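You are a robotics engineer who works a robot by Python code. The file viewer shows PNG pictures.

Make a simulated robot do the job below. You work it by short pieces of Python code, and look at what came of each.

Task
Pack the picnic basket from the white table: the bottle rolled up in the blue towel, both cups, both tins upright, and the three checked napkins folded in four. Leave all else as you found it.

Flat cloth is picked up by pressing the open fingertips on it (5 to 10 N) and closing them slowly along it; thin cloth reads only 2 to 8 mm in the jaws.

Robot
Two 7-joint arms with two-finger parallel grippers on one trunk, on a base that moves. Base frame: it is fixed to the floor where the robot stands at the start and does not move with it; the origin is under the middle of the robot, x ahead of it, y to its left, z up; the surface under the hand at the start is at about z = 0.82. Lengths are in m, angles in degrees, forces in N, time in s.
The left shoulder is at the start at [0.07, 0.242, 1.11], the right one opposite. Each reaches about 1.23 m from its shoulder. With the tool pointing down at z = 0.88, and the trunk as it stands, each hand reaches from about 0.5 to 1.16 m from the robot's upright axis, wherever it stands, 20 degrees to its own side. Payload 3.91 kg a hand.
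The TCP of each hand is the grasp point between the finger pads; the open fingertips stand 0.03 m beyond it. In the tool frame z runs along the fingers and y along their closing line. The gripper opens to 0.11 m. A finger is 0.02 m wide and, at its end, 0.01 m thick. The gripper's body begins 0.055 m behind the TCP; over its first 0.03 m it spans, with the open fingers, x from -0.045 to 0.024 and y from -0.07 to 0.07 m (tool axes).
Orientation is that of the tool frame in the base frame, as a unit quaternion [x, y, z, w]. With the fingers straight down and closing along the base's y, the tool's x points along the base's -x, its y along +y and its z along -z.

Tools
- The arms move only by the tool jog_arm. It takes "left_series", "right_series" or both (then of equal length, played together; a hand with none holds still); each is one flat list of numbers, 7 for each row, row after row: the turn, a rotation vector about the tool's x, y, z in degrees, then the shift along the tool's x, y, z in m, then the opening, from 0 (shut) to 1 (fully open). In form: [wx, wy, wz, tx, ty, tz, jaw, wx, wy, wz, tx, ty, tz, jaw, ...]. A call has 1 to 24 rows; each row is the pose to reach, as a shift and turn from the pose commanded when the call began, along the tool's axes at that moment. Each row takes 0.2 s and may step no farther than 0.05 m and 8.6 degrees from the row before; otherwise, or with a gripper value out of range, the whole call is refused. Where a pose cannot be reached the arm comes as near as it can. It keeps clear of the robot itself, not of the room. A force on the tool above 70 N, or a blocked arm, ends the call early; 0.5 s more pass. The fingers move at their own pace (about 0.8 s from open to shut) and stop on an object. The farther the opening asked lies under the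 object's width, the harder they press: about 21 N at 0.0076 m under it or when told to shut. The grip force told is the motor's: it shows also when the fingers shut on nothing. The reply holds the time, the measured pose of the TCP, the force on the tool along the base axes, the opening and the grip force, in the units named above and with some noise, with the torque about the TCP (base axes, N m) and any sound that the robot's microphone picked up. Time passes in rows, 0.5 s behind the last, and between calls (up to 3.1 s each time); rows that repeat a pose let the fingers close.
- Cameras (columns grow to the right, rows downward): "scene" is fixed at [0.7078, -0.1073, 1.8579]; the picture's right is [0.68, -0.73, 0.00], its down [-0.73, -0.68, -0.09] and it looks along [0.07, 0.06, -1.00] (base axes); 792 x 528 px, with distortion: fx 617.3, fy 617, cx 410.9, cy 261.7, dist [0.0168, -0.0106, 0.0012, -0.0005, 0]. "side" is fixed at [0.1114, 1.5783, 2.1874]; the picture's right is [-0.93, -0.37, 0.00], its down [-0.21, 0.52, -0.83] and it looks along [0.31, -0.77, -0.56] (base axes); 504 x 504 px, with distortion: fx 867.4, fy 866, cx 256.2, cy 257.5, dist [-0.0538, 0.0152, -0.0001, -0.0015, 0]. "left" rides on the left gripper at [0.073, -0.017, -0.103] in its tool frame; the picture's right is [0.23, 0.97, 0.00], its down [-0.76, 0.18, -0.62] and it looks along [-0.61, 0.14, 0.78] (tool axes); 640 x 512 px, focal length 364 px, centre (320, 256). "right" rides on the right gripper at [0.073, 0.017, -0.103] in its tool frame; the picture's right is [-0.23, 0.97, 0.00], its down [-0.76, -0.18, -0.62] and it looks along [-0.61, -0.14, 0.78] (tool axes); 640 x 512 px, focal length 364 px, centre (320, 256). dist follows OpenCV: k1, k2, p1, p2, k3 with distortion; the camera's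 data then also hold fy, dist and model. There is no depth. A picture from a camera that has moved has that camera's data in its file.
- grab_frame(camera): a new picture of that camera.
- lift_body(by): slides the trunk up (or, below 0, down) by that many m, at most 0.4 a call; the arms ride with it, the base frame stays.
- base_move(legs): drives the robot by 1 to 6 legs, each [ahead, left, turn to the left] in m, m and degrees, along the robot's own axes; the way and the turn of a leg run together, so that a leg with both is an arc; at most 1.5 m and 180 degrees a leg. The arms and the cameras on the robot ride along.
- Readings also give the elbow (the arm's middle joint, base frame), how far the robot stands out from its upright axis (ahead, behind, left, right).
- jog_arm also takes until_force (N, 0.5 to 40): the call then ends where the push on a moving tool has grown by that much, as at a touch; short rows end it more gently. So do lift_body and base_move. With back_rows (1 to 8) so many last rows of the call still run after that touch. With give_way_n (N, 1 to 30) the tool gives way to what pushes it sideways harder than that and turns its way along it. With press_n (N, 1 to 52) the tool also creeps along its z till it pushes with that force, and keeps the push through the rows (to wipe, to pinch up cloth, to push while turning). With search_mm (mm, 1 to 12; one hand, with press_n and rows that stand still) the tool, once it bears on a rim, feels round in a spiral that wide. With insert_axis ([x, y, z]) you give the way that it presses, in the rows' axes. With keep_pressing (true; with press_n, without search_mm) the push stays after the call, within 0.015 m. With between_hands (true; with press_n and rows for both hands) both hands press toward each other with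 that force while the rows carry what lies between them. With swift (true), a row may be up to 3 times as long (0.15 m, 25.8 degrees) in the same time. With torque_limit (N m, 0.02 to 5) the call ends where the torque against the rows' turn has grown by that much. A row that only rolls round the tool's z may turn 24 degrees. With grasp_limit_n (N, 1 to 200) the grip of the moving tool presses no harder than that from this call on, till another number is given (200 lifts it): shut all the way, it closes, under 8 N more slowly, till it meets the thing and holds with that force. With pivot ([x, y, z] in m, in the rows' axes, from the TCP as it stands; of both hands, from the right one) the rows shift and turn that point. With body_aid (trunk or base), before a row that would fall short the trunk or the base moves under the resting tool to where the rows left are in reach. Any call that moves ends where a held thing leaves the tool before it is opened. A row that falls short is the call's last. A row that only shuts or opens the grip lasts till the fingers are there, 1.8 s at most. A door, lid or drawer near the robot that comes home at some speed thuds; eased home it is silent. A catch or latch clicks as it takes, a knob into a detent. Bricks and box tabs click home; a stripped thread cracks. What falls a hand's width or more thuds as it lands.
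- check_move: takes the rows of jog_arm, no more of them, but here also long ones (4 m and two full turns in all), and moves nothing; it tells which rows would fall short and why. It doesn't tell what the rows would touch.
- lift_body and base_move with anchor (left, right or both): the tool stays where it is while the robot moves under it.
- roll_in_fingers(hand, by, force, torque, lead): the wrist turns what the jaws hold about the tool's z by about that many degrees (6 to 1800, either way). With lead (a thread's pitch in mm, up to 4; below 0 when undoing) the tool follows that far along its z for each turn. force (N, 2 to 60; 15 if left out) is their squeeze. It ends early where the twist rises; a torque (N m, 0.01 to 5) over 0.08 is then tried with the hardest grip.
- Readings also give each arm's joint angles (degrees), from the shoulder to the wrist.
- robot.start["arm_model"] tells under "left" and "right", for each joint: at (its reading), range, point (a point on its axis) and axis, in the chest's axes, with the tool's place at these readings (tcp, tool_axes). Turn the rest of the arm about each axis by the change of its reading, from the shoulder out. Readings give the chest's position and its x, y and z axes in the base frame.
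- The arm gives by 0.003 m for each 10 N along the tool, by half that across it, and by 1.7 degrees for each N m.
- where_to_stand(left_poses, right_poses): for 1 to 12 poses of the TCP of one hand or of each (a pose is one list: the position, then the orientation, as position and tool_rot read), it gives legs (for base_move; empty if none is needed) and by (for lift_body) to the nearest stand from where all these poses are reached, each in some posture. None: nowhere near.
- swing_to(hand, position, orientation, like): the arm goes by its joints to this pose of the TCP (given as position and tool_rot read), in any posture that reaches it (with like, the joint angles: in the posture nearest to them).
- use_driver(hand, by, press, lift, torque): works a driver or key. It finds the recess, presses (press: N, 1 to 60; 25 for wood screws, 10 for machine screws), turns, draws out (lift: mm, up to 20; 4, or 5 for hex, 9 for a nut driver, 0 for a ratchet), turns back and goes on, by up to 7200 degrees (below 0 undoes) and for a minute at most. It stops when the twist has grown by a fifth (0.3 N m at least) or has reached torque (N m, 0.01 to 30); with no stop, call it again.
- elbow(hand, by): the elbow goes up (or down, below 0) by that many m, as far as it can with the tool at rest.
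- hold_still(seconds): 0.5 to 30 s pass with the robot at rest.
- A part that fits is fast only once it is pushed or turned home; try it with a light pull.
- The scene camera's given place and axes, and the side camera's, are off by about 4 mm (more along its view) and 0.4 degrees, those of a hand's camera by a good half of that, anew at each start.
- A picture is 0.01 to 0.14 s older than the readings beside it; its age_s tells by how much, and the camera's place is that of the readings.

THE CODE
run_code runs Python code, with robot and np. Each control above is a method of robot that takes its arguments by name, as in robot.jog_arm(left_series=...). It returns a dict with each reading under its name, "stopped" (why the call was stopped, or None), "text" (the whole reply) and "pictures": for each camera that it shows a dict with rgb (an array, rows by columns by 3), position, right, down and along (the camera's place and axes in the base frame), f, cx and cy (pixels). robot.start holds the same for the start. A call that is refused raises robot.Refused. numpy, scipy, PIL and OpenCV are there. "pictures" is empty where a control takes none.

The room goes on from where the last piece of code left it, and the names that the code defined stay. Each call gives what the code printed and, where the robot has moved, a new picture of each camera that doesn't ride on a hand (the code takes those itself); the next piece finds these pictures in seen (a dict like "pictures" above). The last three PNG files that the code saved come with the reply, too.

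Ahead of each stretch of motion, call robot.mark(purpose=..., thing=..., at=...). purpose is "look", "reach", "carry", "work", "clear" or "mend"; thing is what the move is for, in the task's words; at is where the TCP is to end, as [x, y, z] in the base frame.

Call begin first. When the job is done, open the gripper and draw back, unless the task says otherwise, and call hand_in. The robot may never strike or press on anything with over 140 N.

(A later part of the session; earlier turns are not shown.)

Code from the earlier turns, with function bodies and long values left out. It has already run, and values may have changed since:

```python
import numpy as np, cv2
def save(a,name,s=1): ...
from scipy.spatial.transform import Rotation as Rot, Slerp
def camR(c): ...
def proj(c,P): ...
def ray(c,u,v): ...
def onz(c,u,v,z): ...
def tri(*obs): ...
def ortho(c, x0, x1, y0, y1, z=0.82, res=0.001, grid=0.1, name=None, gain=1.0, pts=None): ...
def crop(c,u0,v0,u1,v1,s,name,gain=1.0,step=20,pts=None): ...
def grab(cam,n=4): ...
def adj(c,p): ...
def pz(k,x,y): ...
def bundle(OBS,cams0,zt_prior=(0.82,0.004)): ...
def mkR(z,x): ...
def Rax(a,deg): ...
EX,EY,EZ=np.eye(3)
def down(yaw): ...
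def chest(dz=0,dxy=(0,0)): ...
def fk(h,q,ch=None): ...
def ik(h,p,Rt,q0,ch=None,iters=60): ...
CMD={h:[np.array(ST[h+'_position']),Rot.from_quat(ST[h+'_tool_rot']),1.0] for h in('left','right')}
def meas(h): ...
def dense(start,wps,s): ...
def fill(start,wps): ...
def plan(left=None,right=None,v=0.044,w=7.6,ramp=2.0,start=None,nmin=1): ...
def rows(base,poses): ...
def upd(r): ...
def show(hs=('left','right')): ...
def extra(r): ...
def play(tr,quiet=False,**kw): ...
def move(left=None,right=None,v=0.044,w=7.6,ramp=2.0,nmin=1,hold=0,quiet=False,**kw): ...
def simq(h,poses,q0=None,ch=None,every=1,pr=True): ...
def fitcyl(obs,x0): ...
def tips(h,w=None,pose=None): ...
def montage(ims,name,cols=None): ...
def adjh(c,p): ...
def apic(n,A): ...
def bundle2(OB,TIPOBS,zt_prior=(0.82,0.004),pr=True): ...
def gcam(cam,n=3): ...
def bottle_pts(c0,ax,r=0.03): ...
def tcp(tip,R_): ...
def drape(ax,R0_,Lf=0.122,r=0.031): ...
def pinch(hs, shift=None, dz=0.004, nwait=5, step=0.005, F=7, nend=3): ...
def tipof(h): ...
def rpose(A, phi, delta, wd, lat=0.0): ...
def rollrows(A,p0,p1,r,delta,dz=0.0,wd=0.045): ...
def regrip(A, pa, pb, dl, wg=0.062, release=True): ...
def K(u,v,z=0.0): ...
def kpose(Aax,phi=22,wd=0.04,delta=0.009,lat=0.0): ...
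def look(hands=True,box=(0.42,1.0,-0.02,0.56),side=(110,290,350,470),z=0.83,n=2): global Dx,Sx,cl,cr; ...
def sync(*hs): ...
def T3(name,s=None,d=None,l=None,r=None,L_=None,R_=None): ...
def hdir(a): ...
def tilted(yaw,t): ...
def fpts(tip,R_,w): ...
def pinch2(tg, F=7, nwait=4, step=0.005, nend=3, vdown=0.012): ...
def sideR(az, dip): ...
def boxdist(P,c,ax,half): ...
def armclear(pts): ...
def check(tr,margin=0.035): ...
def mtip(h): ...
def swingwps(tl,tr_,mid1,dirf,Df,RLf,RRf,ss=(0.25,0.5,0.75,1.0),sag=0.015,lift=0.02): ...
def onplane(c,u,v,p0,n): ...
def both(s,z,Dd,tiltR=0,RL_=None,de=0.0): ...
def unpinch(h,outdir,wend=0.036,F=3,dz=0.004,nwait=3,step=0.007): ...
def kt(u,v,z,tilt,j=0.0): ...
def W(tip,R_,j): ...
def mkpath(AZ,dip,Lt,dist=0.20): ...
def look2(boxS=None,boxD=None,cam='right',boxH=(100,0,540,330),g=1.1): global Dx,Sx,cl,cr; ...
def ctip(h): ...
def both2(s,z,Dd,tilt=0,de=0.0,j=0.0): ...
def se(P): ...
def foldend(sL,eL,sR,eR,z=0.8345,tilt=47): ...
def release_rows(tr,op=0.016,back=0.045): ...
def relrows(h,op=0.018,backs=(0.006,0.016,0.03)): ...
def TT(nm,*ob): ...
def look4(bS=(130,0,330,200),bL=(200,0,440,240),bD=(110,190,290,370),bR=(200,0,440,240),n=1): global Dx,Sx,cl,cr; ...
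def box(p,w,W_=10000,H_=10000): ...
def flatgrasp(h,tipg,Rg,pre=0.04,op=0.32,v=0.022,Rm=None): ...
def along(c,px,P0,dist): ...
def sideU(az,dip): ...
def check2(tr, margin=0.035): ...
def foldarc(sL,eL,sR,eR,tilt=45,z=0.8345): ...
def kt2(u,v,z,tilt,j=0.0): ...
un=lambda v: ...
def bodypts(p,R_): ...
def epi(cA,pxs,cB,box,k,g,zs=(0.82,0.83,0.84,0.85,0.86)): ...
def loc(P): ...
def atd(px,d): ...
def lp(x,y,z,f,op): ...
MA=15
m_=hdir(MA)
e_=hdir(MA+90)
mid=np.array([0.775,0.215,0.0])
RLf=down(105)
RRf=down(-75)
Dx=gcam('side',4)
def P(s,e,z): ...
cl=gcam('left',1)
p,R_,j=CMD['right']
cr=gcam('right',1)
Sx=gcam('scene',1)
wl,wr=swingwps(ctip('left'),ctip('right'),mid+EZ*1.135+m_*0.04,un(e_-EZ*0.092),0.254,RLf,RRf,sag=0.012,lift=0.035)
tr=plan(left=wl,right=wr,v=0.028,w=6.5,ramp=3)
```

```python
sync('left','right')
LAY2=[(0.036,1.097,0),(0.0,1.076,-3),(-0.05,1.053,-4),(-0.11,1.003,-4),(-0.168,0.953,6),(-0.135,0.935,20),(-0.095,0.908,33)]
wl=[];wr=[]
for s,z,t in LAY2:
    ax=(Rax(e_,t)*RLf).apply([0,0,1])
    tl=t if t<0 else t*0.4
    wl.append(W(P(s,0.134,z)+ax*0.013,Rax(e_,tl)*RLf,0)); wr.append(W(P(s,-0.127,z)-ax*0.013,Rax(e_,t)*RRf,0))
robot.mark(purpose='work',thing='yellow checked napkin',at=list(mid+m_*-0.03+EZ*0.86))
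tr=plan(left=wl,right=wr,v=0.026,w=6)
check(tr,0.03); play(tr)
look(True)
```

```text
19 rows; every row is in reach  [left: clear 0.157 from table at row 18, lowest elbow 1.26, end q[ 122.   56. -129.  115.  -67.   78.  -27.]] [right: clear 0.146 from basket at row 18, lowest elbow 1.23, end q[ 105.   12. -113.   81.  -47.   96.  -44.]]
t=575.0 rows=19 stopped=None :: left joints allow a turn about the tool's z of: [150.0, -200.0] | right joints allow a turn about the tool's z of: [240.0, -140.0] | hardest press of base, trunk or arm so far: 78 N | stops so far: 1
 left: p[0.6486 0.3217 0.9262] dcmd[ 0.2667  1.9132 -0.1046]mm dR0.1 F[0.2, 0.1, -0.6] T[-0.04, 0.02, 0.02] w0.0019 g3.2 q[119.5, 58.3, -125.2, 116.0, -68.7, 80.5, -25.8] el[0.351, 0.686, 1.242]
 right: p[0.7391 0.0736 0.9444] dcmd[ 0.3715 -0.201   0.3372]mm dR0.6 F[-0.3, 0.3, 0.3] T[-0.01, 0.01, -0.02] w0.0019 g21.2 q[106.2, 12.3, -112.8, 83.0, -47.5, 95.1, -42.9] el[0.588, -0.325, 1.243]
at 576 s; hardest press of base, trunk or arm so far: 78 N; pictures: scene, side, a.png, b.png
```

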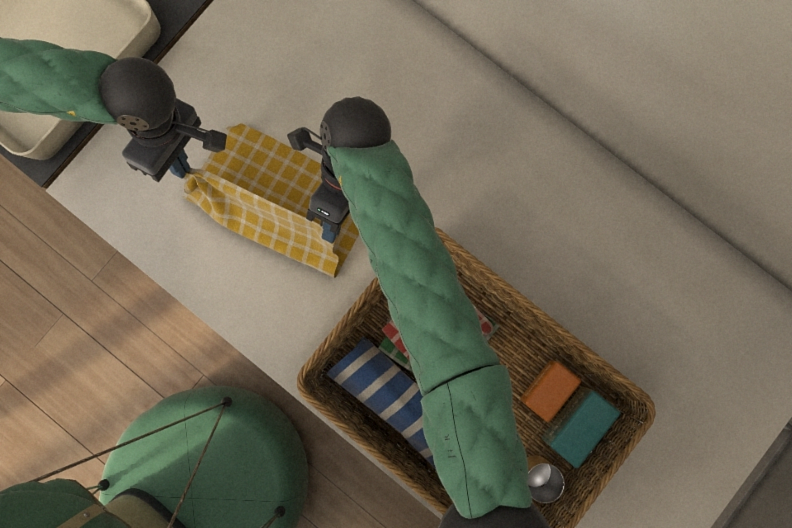

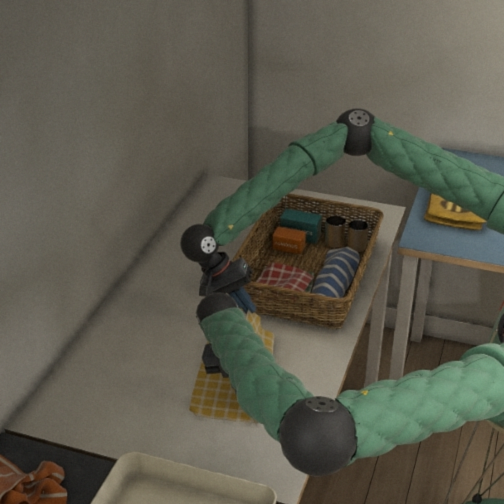

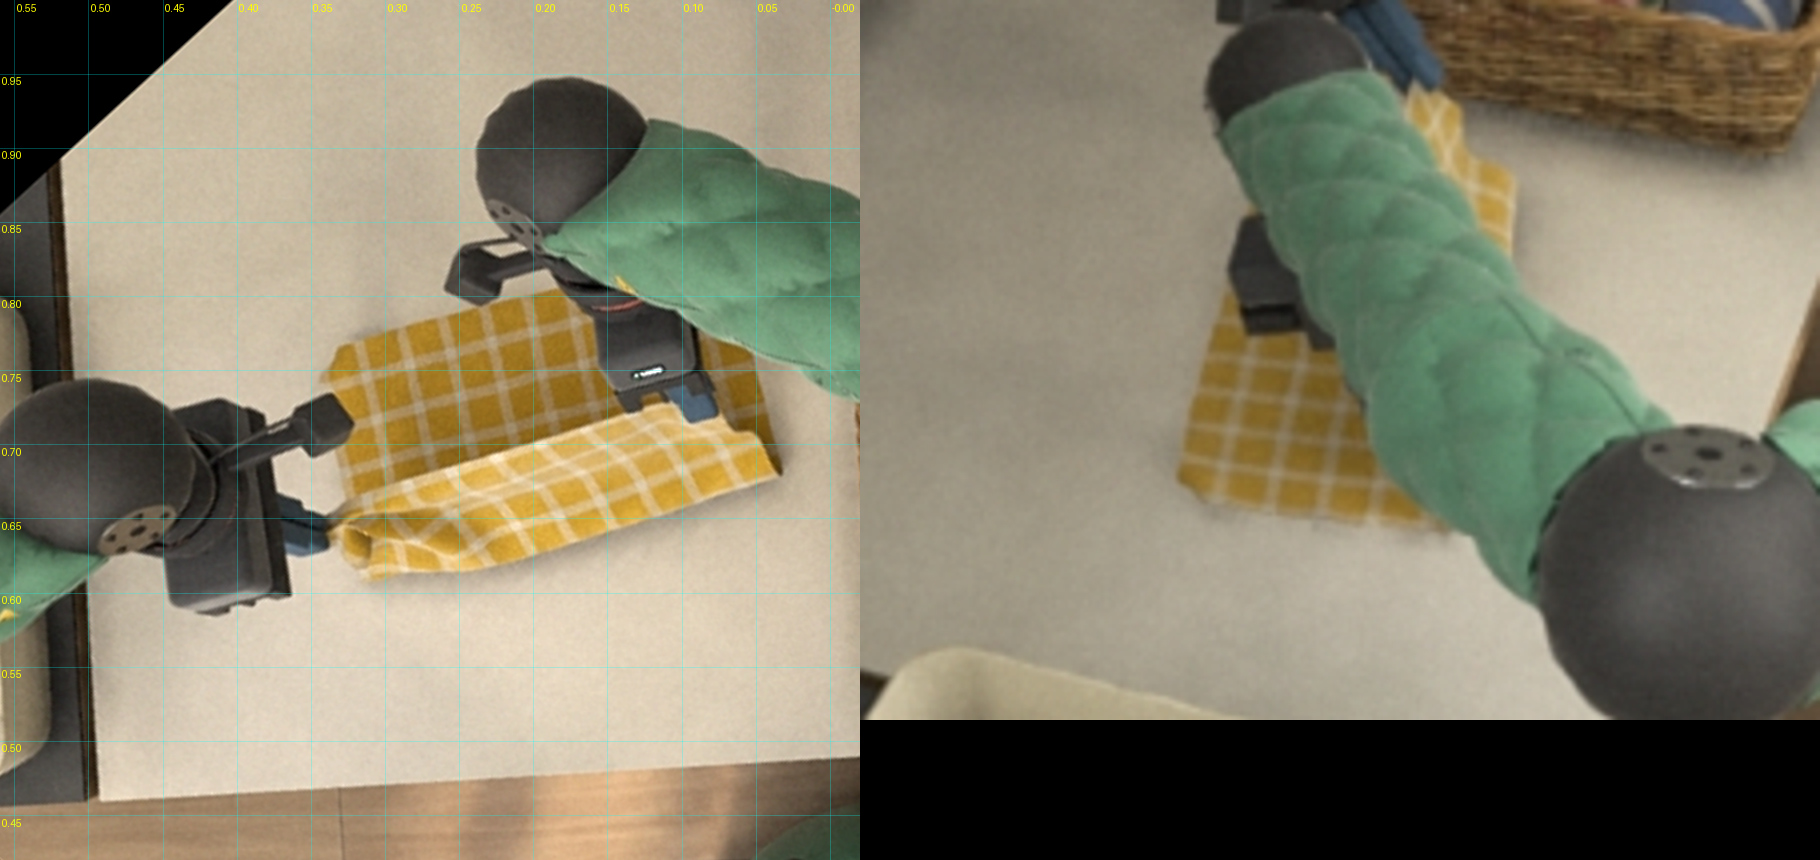

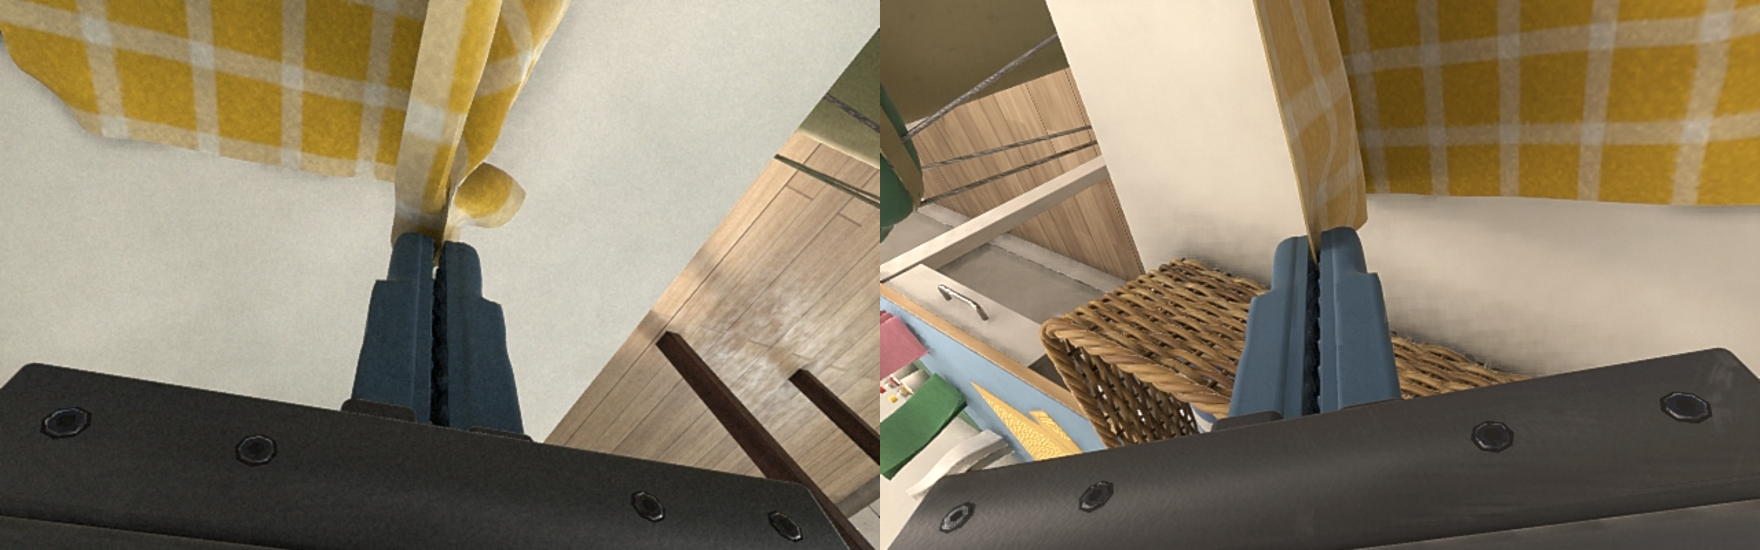

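```python
Sx=gcam('scene',3)
for nm,c_,px in (('far L',Sx,(243,123)),('far mid',Sx,(290,146)),('far mid2',Sx,(315,159)),('L side',Sx,(228,128)),('L side cam',cl,(66,97)),('L side cam2',cl,(280,131)),('L far cam',cl,(2,30)),('R side',cr,(630,150)),('R side2',cr,(400,143)),('R stripe',cr,(590,135)),('crest L',Sx,(189,200)),('crest R',Sx,(334,277))):
    print(nm,se(onz(c_,*px,0.8225)))
print(se(mtip('left')),se(mtip('right')))
crop(Sx,170,110,380,290,6,None,1.4,step=10).save('a.png')
```

```text
far L [0.0244 0.1147 0.8225]
far mid [0.026  0.0238 0.8225]
far mid2 [ 0.0256 -0.0251  0.8225]
L side [0.0048 0.1333 0.8225]
L side cam [0.0059 0.1381 0.8225]
L side cam2 [-0.0983  0.1402  0.8225]
L far cam [0.0247 0.1136 0.8225]
R side [ 0.0154 -0.1517  0.8225]
R side2 [-0.096  -0.1514  0.8225]
R stripe [-0.0008 -0.1448  0.8225]
crest L [-0.1358  0.131   0.8225]
crest R [-0.1387 -0.1495  0.8225]
[-0.1013  0.1358  0.897 ] [-0.0873 -0.1274  0.9191]
at 576 s; hardest press of base, trunk or arm so far: 78 N; pictures: a.png
```

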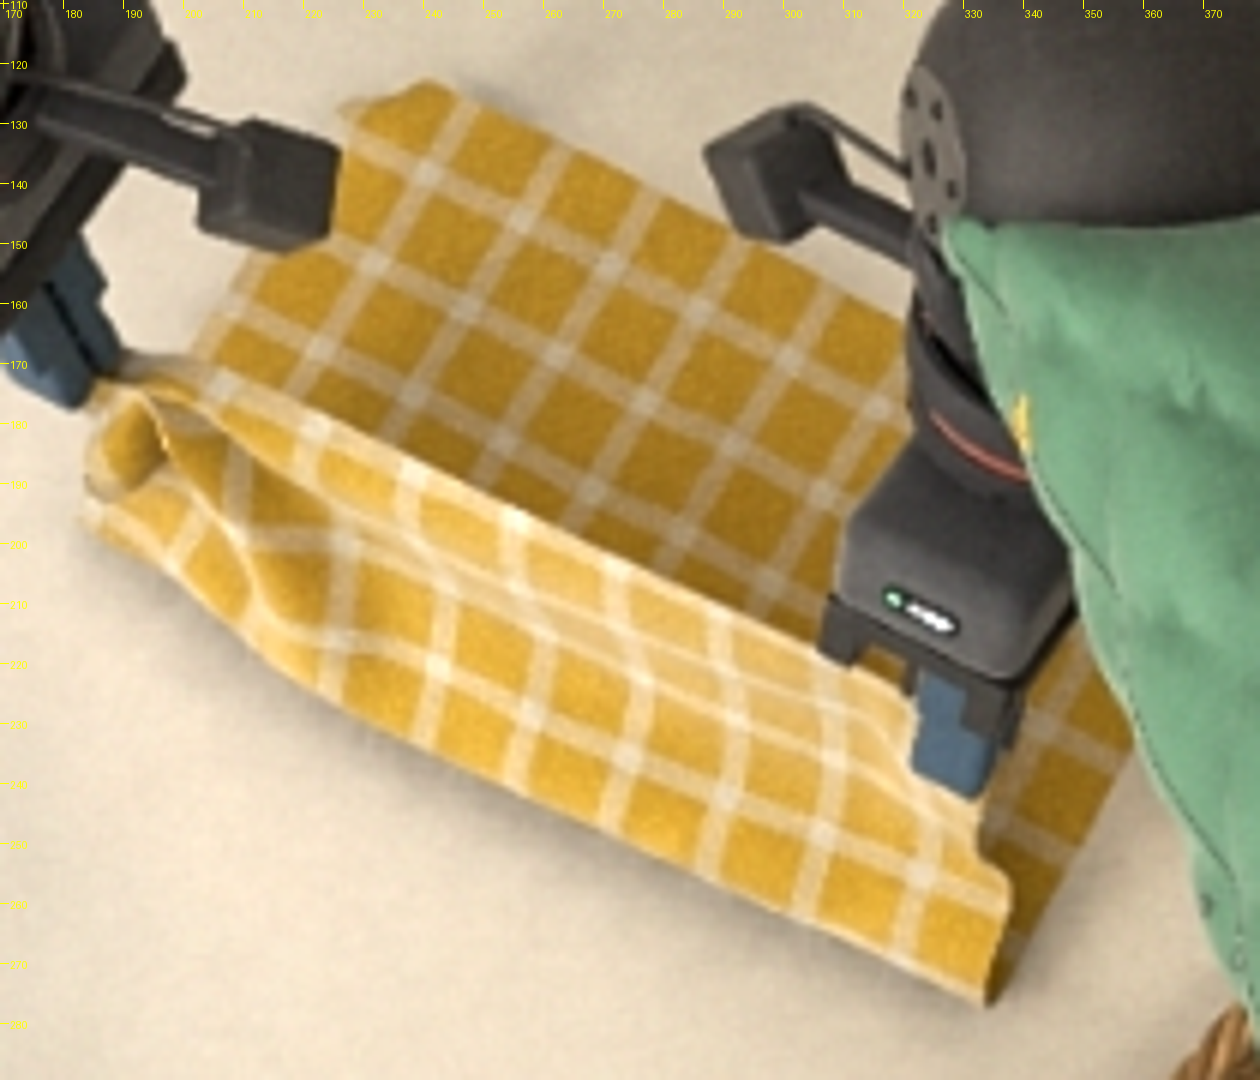

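```python
sync('left','right')
RLe=Rax(e_,10)*RLf
wl=[W(P(-0.052,0.131,0.888),Rax(e_,13)*RLf,0),W(P(-0.022,0.127,0.860),RLe,0),W(P(-0.007,0.125,0.833),RLe,0)]
wr=[W(P(-0.033,-0.131,0.908),Rax(e_,39)*RRf,0),W(P(-0.004,-0.134,0.870),Rax(e_,43)*RRf,0),W(P(0.010,-0.136,0.8345),Rax(e_,45)*RRf,0)]
t0=plan(left=wl,right=wr,v=0.02,w=6)
tr=release_rows({'right':t0['right']},back=0.04)
p,R_,_=t0['left'][-1]
tr['left']=t0['left']+[[p,R_,0.0]]+[[p+m_*a+EZ*b,R_,w/0.11] for a,b,w in ((0.003,0,0.012),(0.008,0,0.026),(0.01,0,0.03),(0.01,0.004,0.03),(0.01,0.014,0.03),(0.01,0.028,0.03),(0.01,0.04,0.03))]
check(tr,0.03); play(tr)
look(True)
```

```text
18 rows; every row is in reach  [right: clear 0.053 from basket at row 9, lowest elbow 1.13, end q[  99.   -7. -131.   43.  -33.  112.  -65.]] [left: clear 0.118 from table at row 9, lowest elbow 1.22, end q[ 114.   51. -125.  101.  -69.   78.  -34.]]
t=579.6 rows=18 stopped=None :: left joints allow a turn about the tool's z of: [140.0, -210.0] | right joints allow a turn about the tool's z of: [240.0, -110.0] | hardest press of base, trunk or arm so far: 78 N | stops so far: 1
 right: p[0.8626 0.0981 0.8895] dcmd[ 0.3946  0.5309 -0.1543]mm dR0.5 F[0.2, 0.5, 0.3] T[-0.05, 0.08, 0.0] w0.0158 g0.0 q[96.5, -2.6, -117.9, 46.2, -43.3, 113.5, -59.6] el[0.607, -0.185, 1.151]
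 left: p[0.7508 0.3375 0.9029] dcmd[ 0.2227 -0.3655  0.3558]mm dR0.3 F[0.1, 0.7, -0.5] T[-0.08, 0.02, 0.02] w0.0299 g0.0 q[112.1, 53.2, -120.5, 102.7, -71.5, 80.2, -32.2] el[0.401, 0.656, 1.222]
at 580 s; hardest press of base, trunk or arm so far: 78 N; pictures: scene, side, a.png, b.png
```

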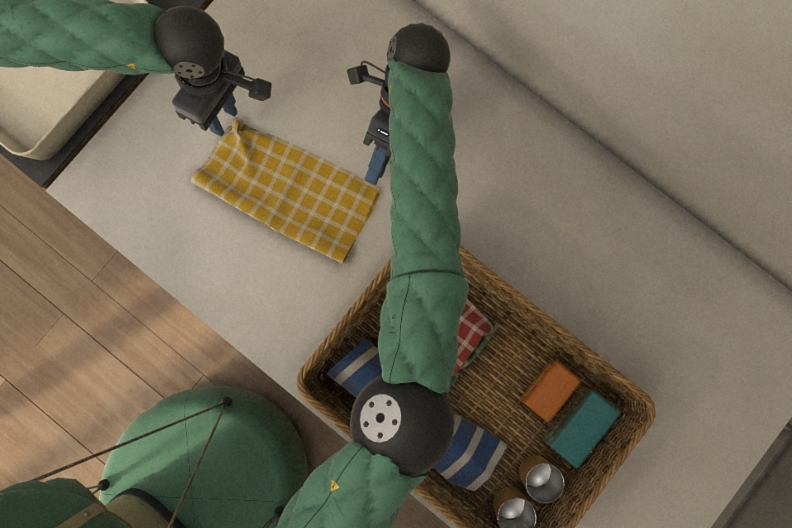

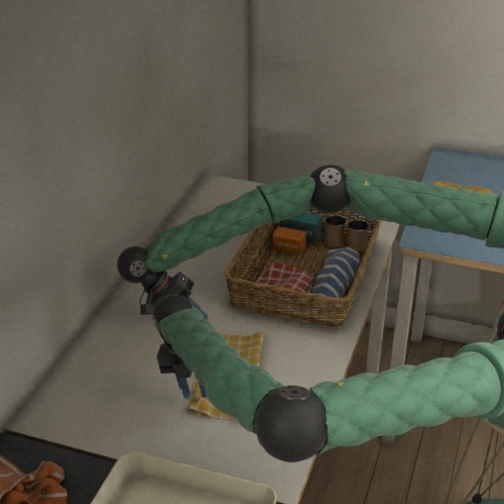

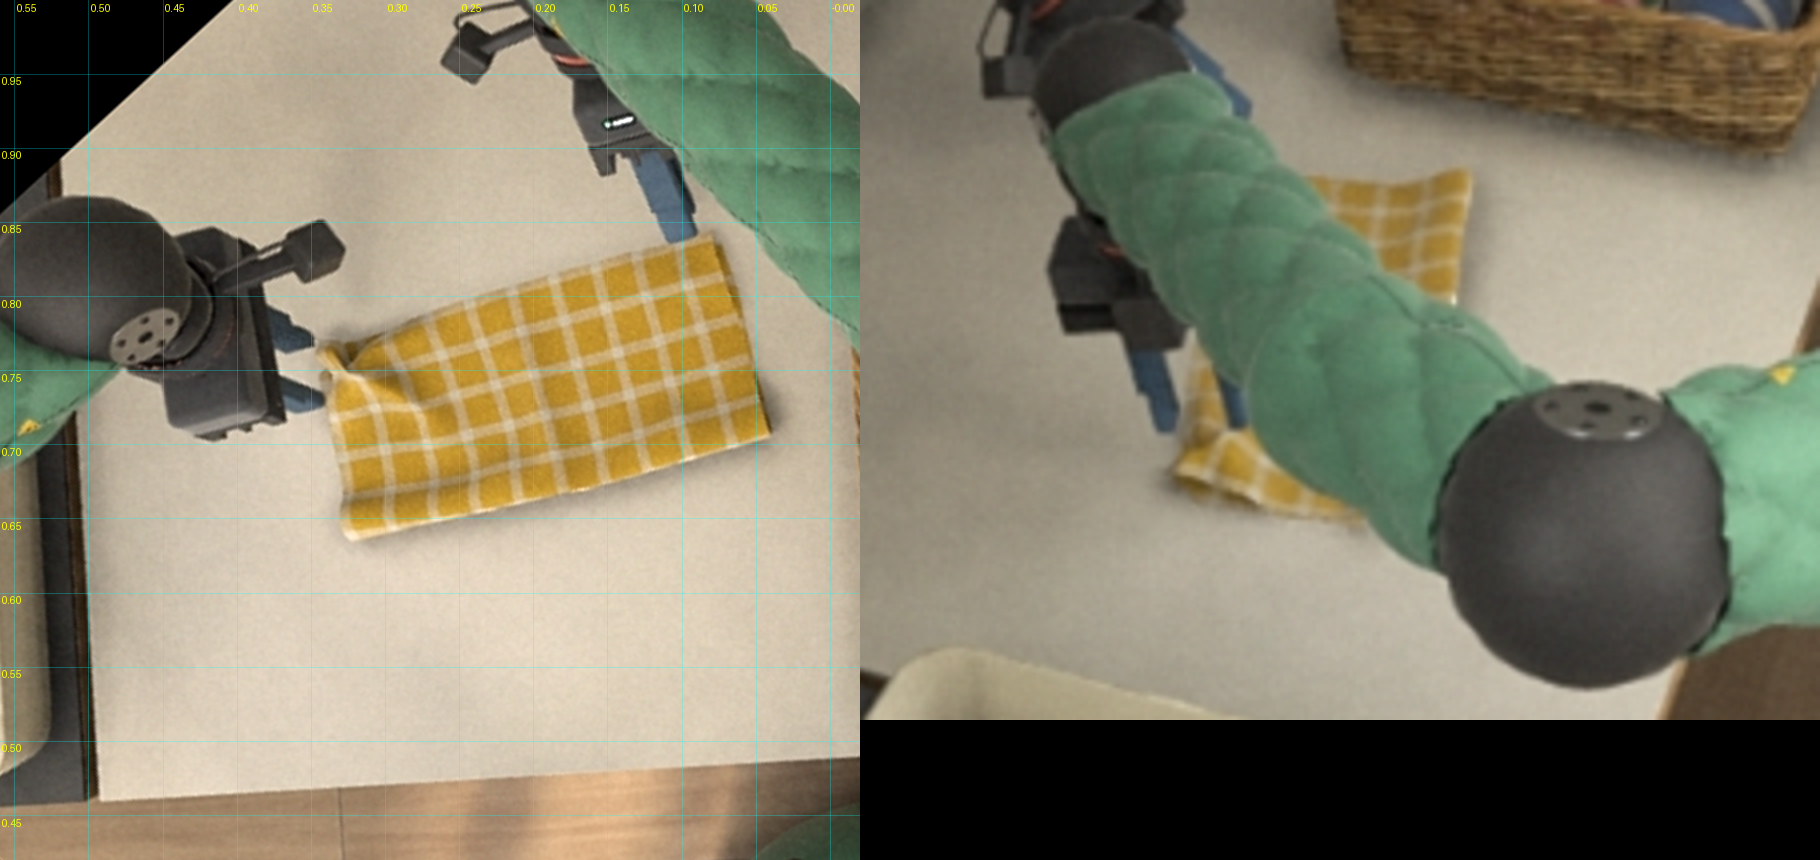

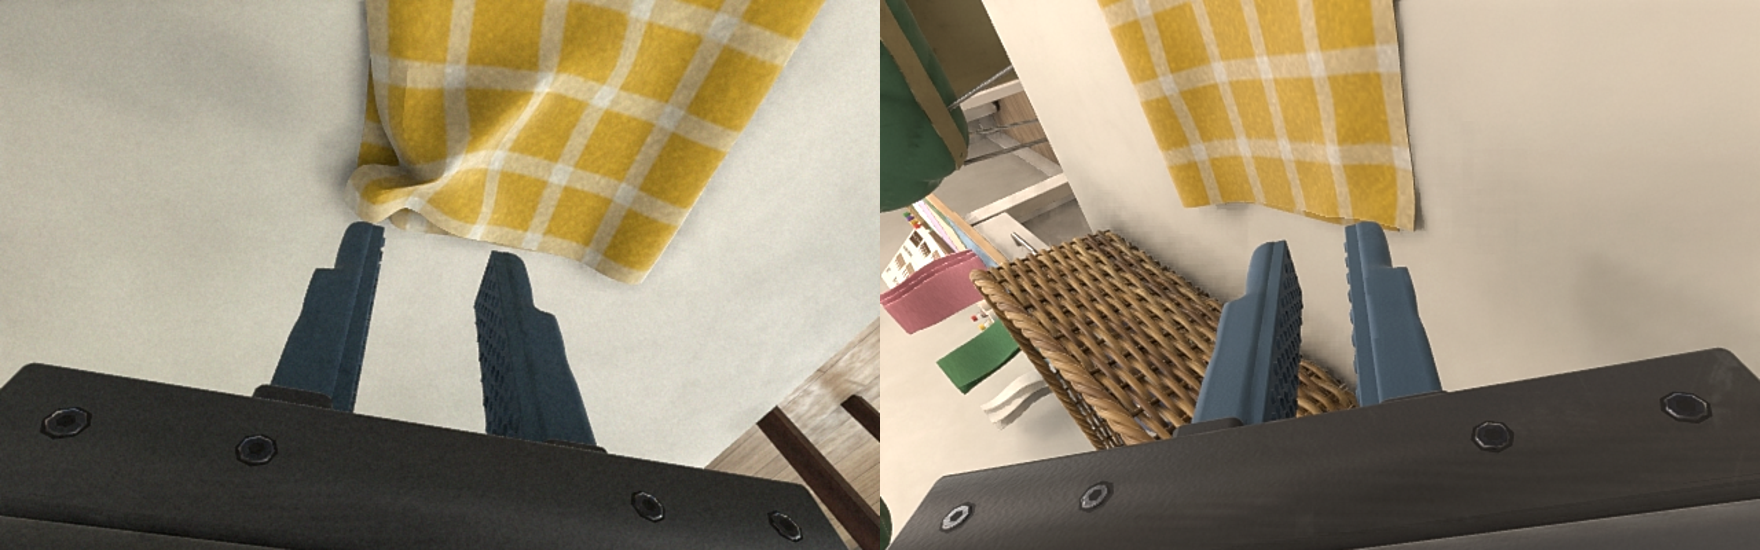

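```python
Sx=gcam('scene',4)
crop(Sx,180,105,395,275,6,None,1.4,step=10).save('a.png')
pts={}
for nm,px,z in (('far L',(238,119),0.835),('far R',(379,189),0.825),('fold L',(192,181),0.832),('fold R',(345,263),0.832),('side L mid',(214,150),0.825),('side R mid',(362,225),0.825),('far mid',(305,151),0.825),('fold mid',(267,223),0.832)):
    pts[nm]=se(onz(Sx,*px,z)); print(nm,pts[nm])
for nm,c_,px in (('L side',cl,(355,176)),('L side2',cl,(420,190)),('R side',cr,(300,150)),('R side2',cr,(370,165))): print(nm,se(onz(c_,*px,0.824)))
```

```text
far L [0.0246 0.1207 0.835 ]
far R [ 0.0294 -0.1471  0.825 ]
fold L [-0.1051  0.1386  0.832 ]
fold R [-0.1096 -0.1561  0.832 ]
side L mid [-0.0404  0.1347  0.825 ]
side R mid [-0.0389 -0.1504  0.825 ]
far mid [ 0.0297 -0.0039  0.825 ]
fold mid [-0.1101 -0.008   0.832 ]
L side [-0.0317  0.1381  0.824 ]
L side2 [-0.0751  0.1417  0.824 ]
R side [-0.0315 -0.1467  0.824 ]
R side2 [ 0.0224 -0.1475  0.824 ]
at 580 s; hardest press of base, trunk or arm so far: 78 N; pictures: a.png
```

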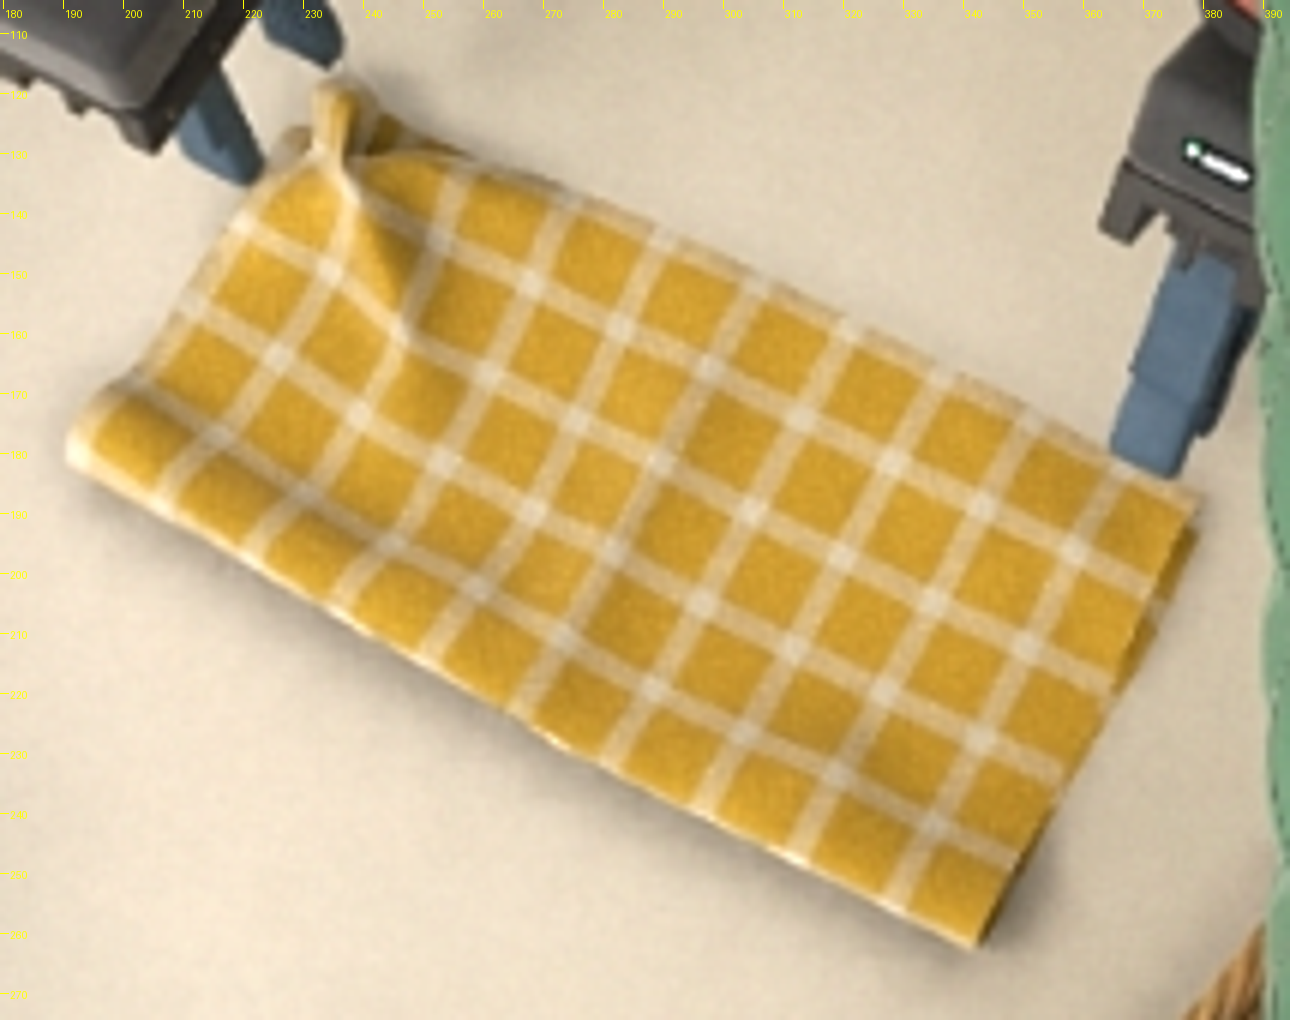

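```python
ctr=P(-0.041,-0.0065+0.005,0.826); Rc=down(MA+180)
robot.mark(purpose='reach',thing='yellow checked napkin',at=list(tcp(ctr,Rc)))
tR=ctip('right'); tL=ctip('left')
sl=Slerp([0,1],Rot.concatenate([CMD['right'][1],Rc]))
wr=[W(tR+[-0.025,0.03,0.04],sl(0.35),0.32),W(ctr+[0.008,-0.012,0.055],sl(0.85),0.53),W(ctr+EZ*0.022,Rc,0.53)]
wl=[W(tL+[-0.005,0.04,0.055],Rax(e_,6)*down(98),0.33),W((0.715,0.44,1.0),down(80),0.45),W((0.70,0.46,1.04),down(70),0.5)]
tr=plan(left=wl,right=wr,v=0.035)
check(tr,0.03); play(tr)
r=pinch2({'right':(ctr,np.zeros(3))},F=9,vdown=0.02,nwait=5,step=0.0045)
CMD['right'][1]=Rc; CMD['right'][2]=0.0
look(True)
```

```text
15 rows; every row is in reach  [left: clear 0.153 from tray at row 0, lowest elbow 1.22, end q[ 125.   67. -116.  107.  -76.   92.  -73.]] [right: clear 0.090 from basket at row 0, lowest elbow 1.15, end q[ 124.   -9. -139.   88.  -39.   48.   46.]]
t=583.3 rows=15 stopped=None :: left joints allow a turn about the tool's z of: [100.0, -250.0] | right joints allow a turn about the tool's z of: [130.0, -230.0] | hardest press of base, trunk or arm so far: 78 N | stops so far: 1
 left: p[0.7005 0.4585 1.0705] dcmd[ 0.5 -1.5  0.5]mm dR0.4 F[0.4, 0.3, -0.7] T[-0.03, 0.06, 0.01] w0.0551 g0.1 q[125.5, 67.4, -115.8, 107.9, -76.2, 93.1, -72.1] el[0.274, 0.729, 1.234]
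 right: p[0.7366 0.2028 0.8777] dcmd[ 0.8147 -0.1395 -0.3   ]mm dR0.4 F[-0.6, -0.2, -0.3] T[0.01, -0.05, -0.01] w0.058 g0.0 q[119.4, -3.3, -130.8, 89.8, -53.0, 53.0, 54.6] el[0.551, -0.183, 1.352]
t=590.5 rows=19 stopped=None :: right joints allow a turn about the tool's z of: [130.0, -230.0] | hardest press of base, trunk or arm so far: 78 N | stops so far: 1
 right: p[0.7364 0.2046 0.8515] dcmd[0. 0. 0.]mm dR0.0 F[-1.4, 0.7, 8.3] T[-0.01, -0.02, -0.01] w0.01 g18.7 q[117.6, -4.2, -131.7, 89.1, -54.2, 52.0, 55.0] el[0.558, -0.175, 1.335]
at 591 s; hardest press of base, trunk or arm so far: 78 N; pictures: scene, side, a.png, b.png
```

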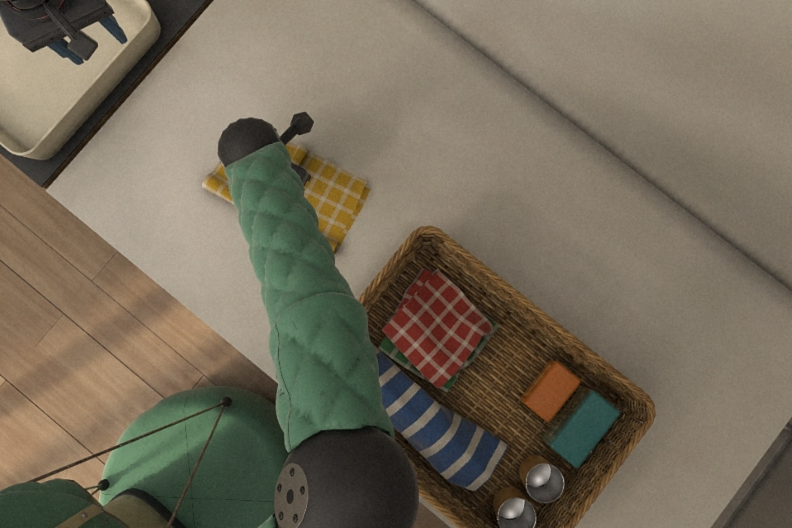

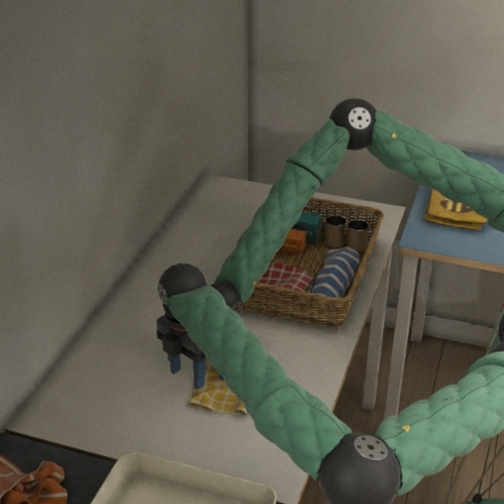

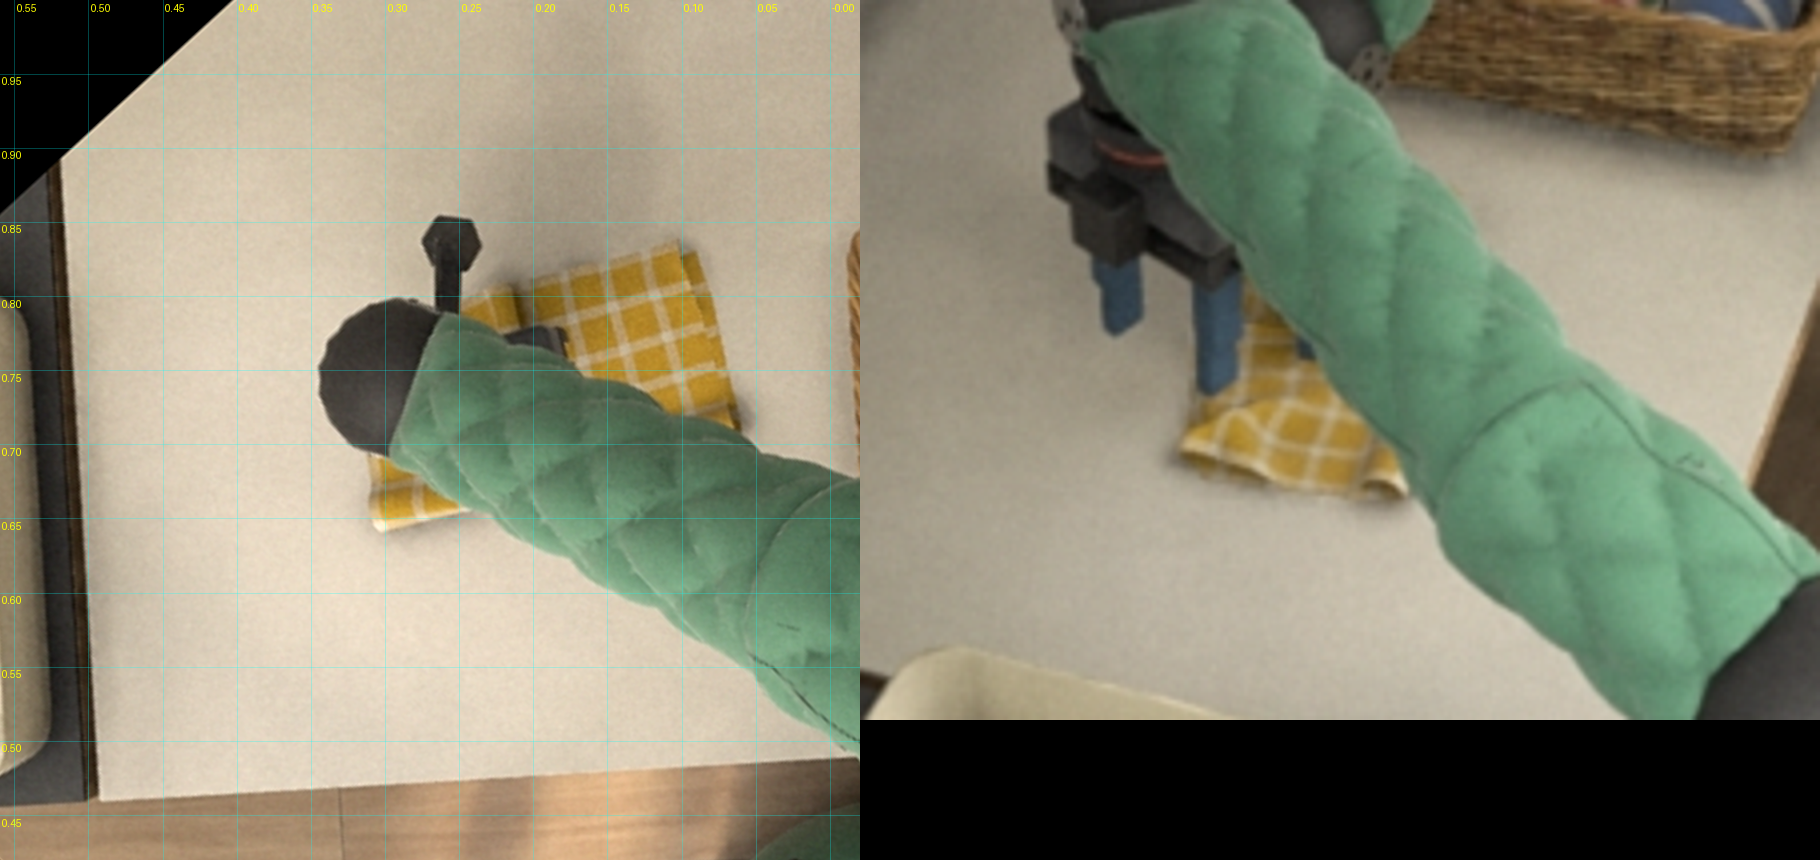

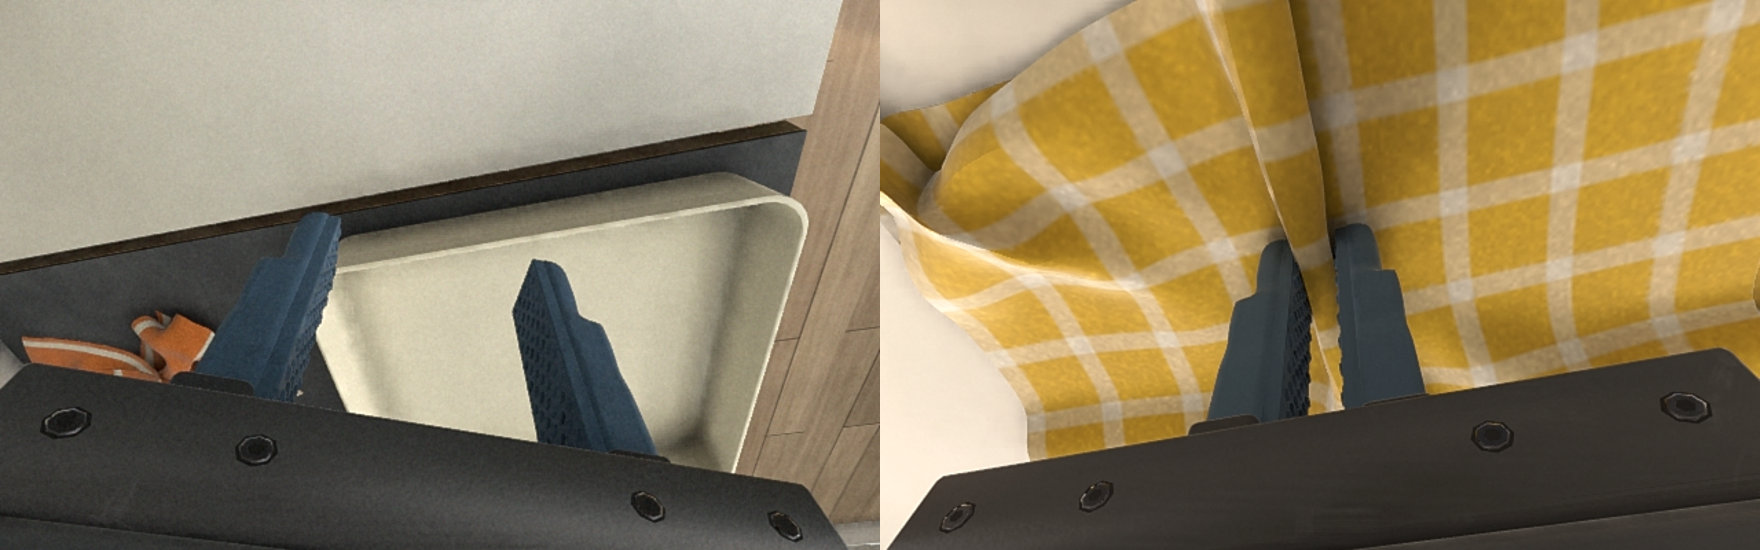

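```python
p=CMD['right'][0]
r=play({'right':[[p,Rc,0.0]]*4},press_n=2.5); CMD['right'][1]=Rc
cr=gcam('right',1); crop(cr,200,60,440,300,4,None,1.1,step=20).save('a.png')
```

```text
t=591.6 rows=4 stopped=None :: right joints allow a turn about the tool's z of: [130.0, -230.0] | hardest press of base, trunk or arm so far: 78 N | stops so far: 1
 right: p[0.7357 0.2037 0.8518] dcmd[0. 0. 0.]mm dR0.0 F[-0.5, 0.6, 1.0] T[-0.01, -0.08, -0.01] w0.0097 g17.3 q[117.7, -4.1, -131.7, 89.4, -54.2, 51.9, 55.1] el[0.557, -0.176, 1.337]
at 592 s; hardest press of base, trunk or arm so far: 78 N; pictures: scene, side, a.png
```

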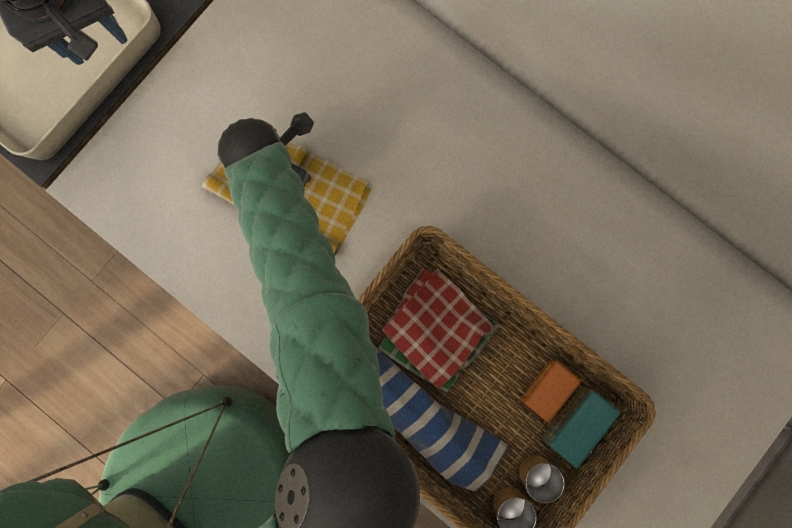

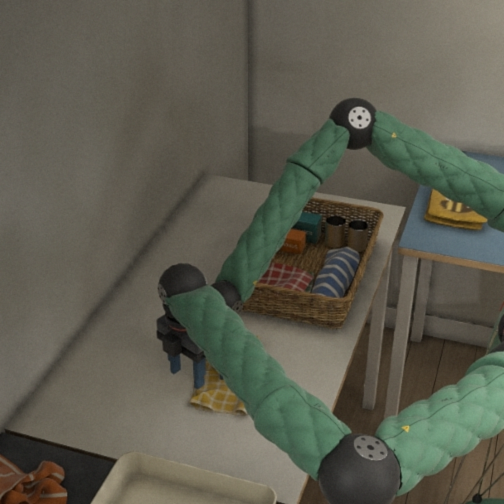

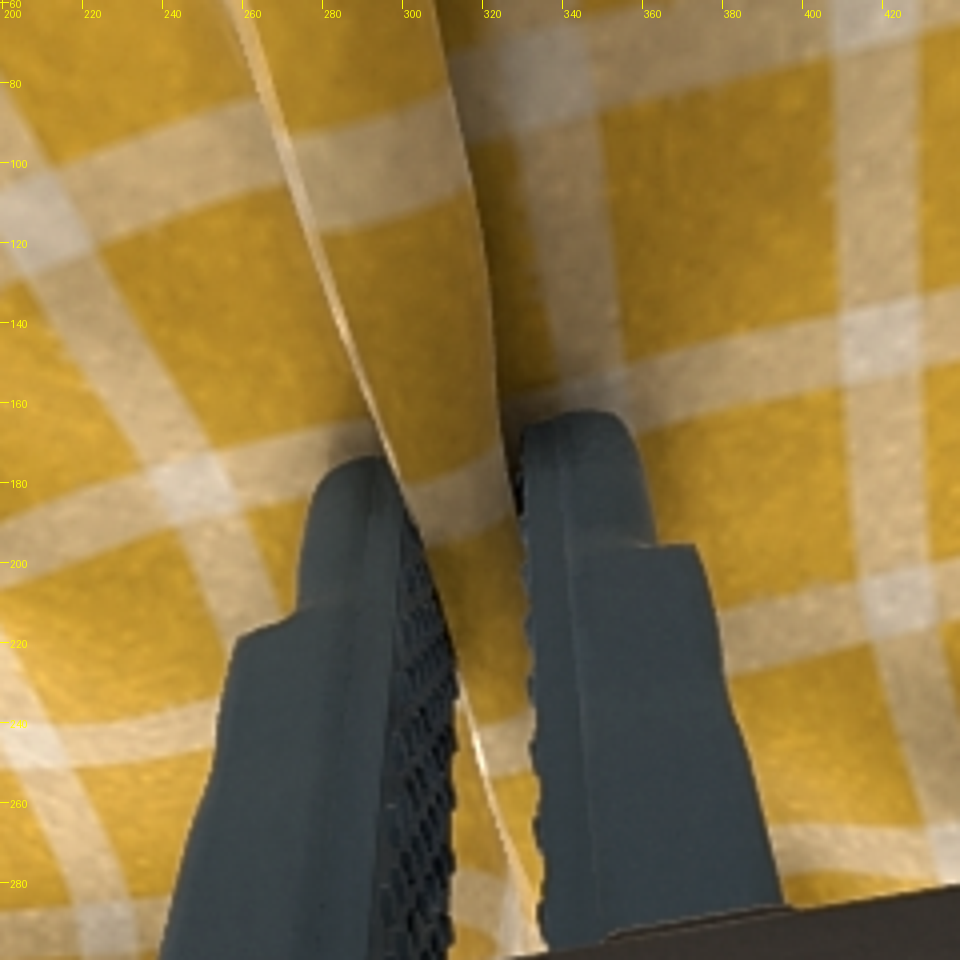

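```python
x,y,_=ctip('right')
robot.mark(purpose='carry',thing='yellow checked napkin',at=list(kt2(0.04,0.05,0.038,30)[0]))
tr=plan(right=[W((x,y,0.89),Rc,0)],v=0.022); check(tr,0.03); play(tr)
look(True)
```

```text
6 rows; every row is in reach  [right: clear 0.114 from table at row 0, lowest elbow 1.33, end q[ 121.   -2. -129.   88.  -51.   57.   53.]]
t=593.3 rows=6 stopped=None :: right joints allow a turn about the tool's z of: [140.0, -230.0] | hardest press of base, trunk or arm so far: 78 N | stops so far: 1
 right: p[0.7354 0.2029 0.9187] dcmd[-0.3 -0.8 -1.3]mm dR0.2 F[-0.8, 0.0, -0.8] T[-0.01, -0.08, -0.01] w0.0087 g15.2 q[121.4, -2.1, -128.5, 89.9, -52.0, 56.4, 54.0] el[0.542, -0.194, 1.37]
at 594 s; hardest press of base, trunk or arm so far: 78 N; pictures: scene, side, a.png, b.png
```

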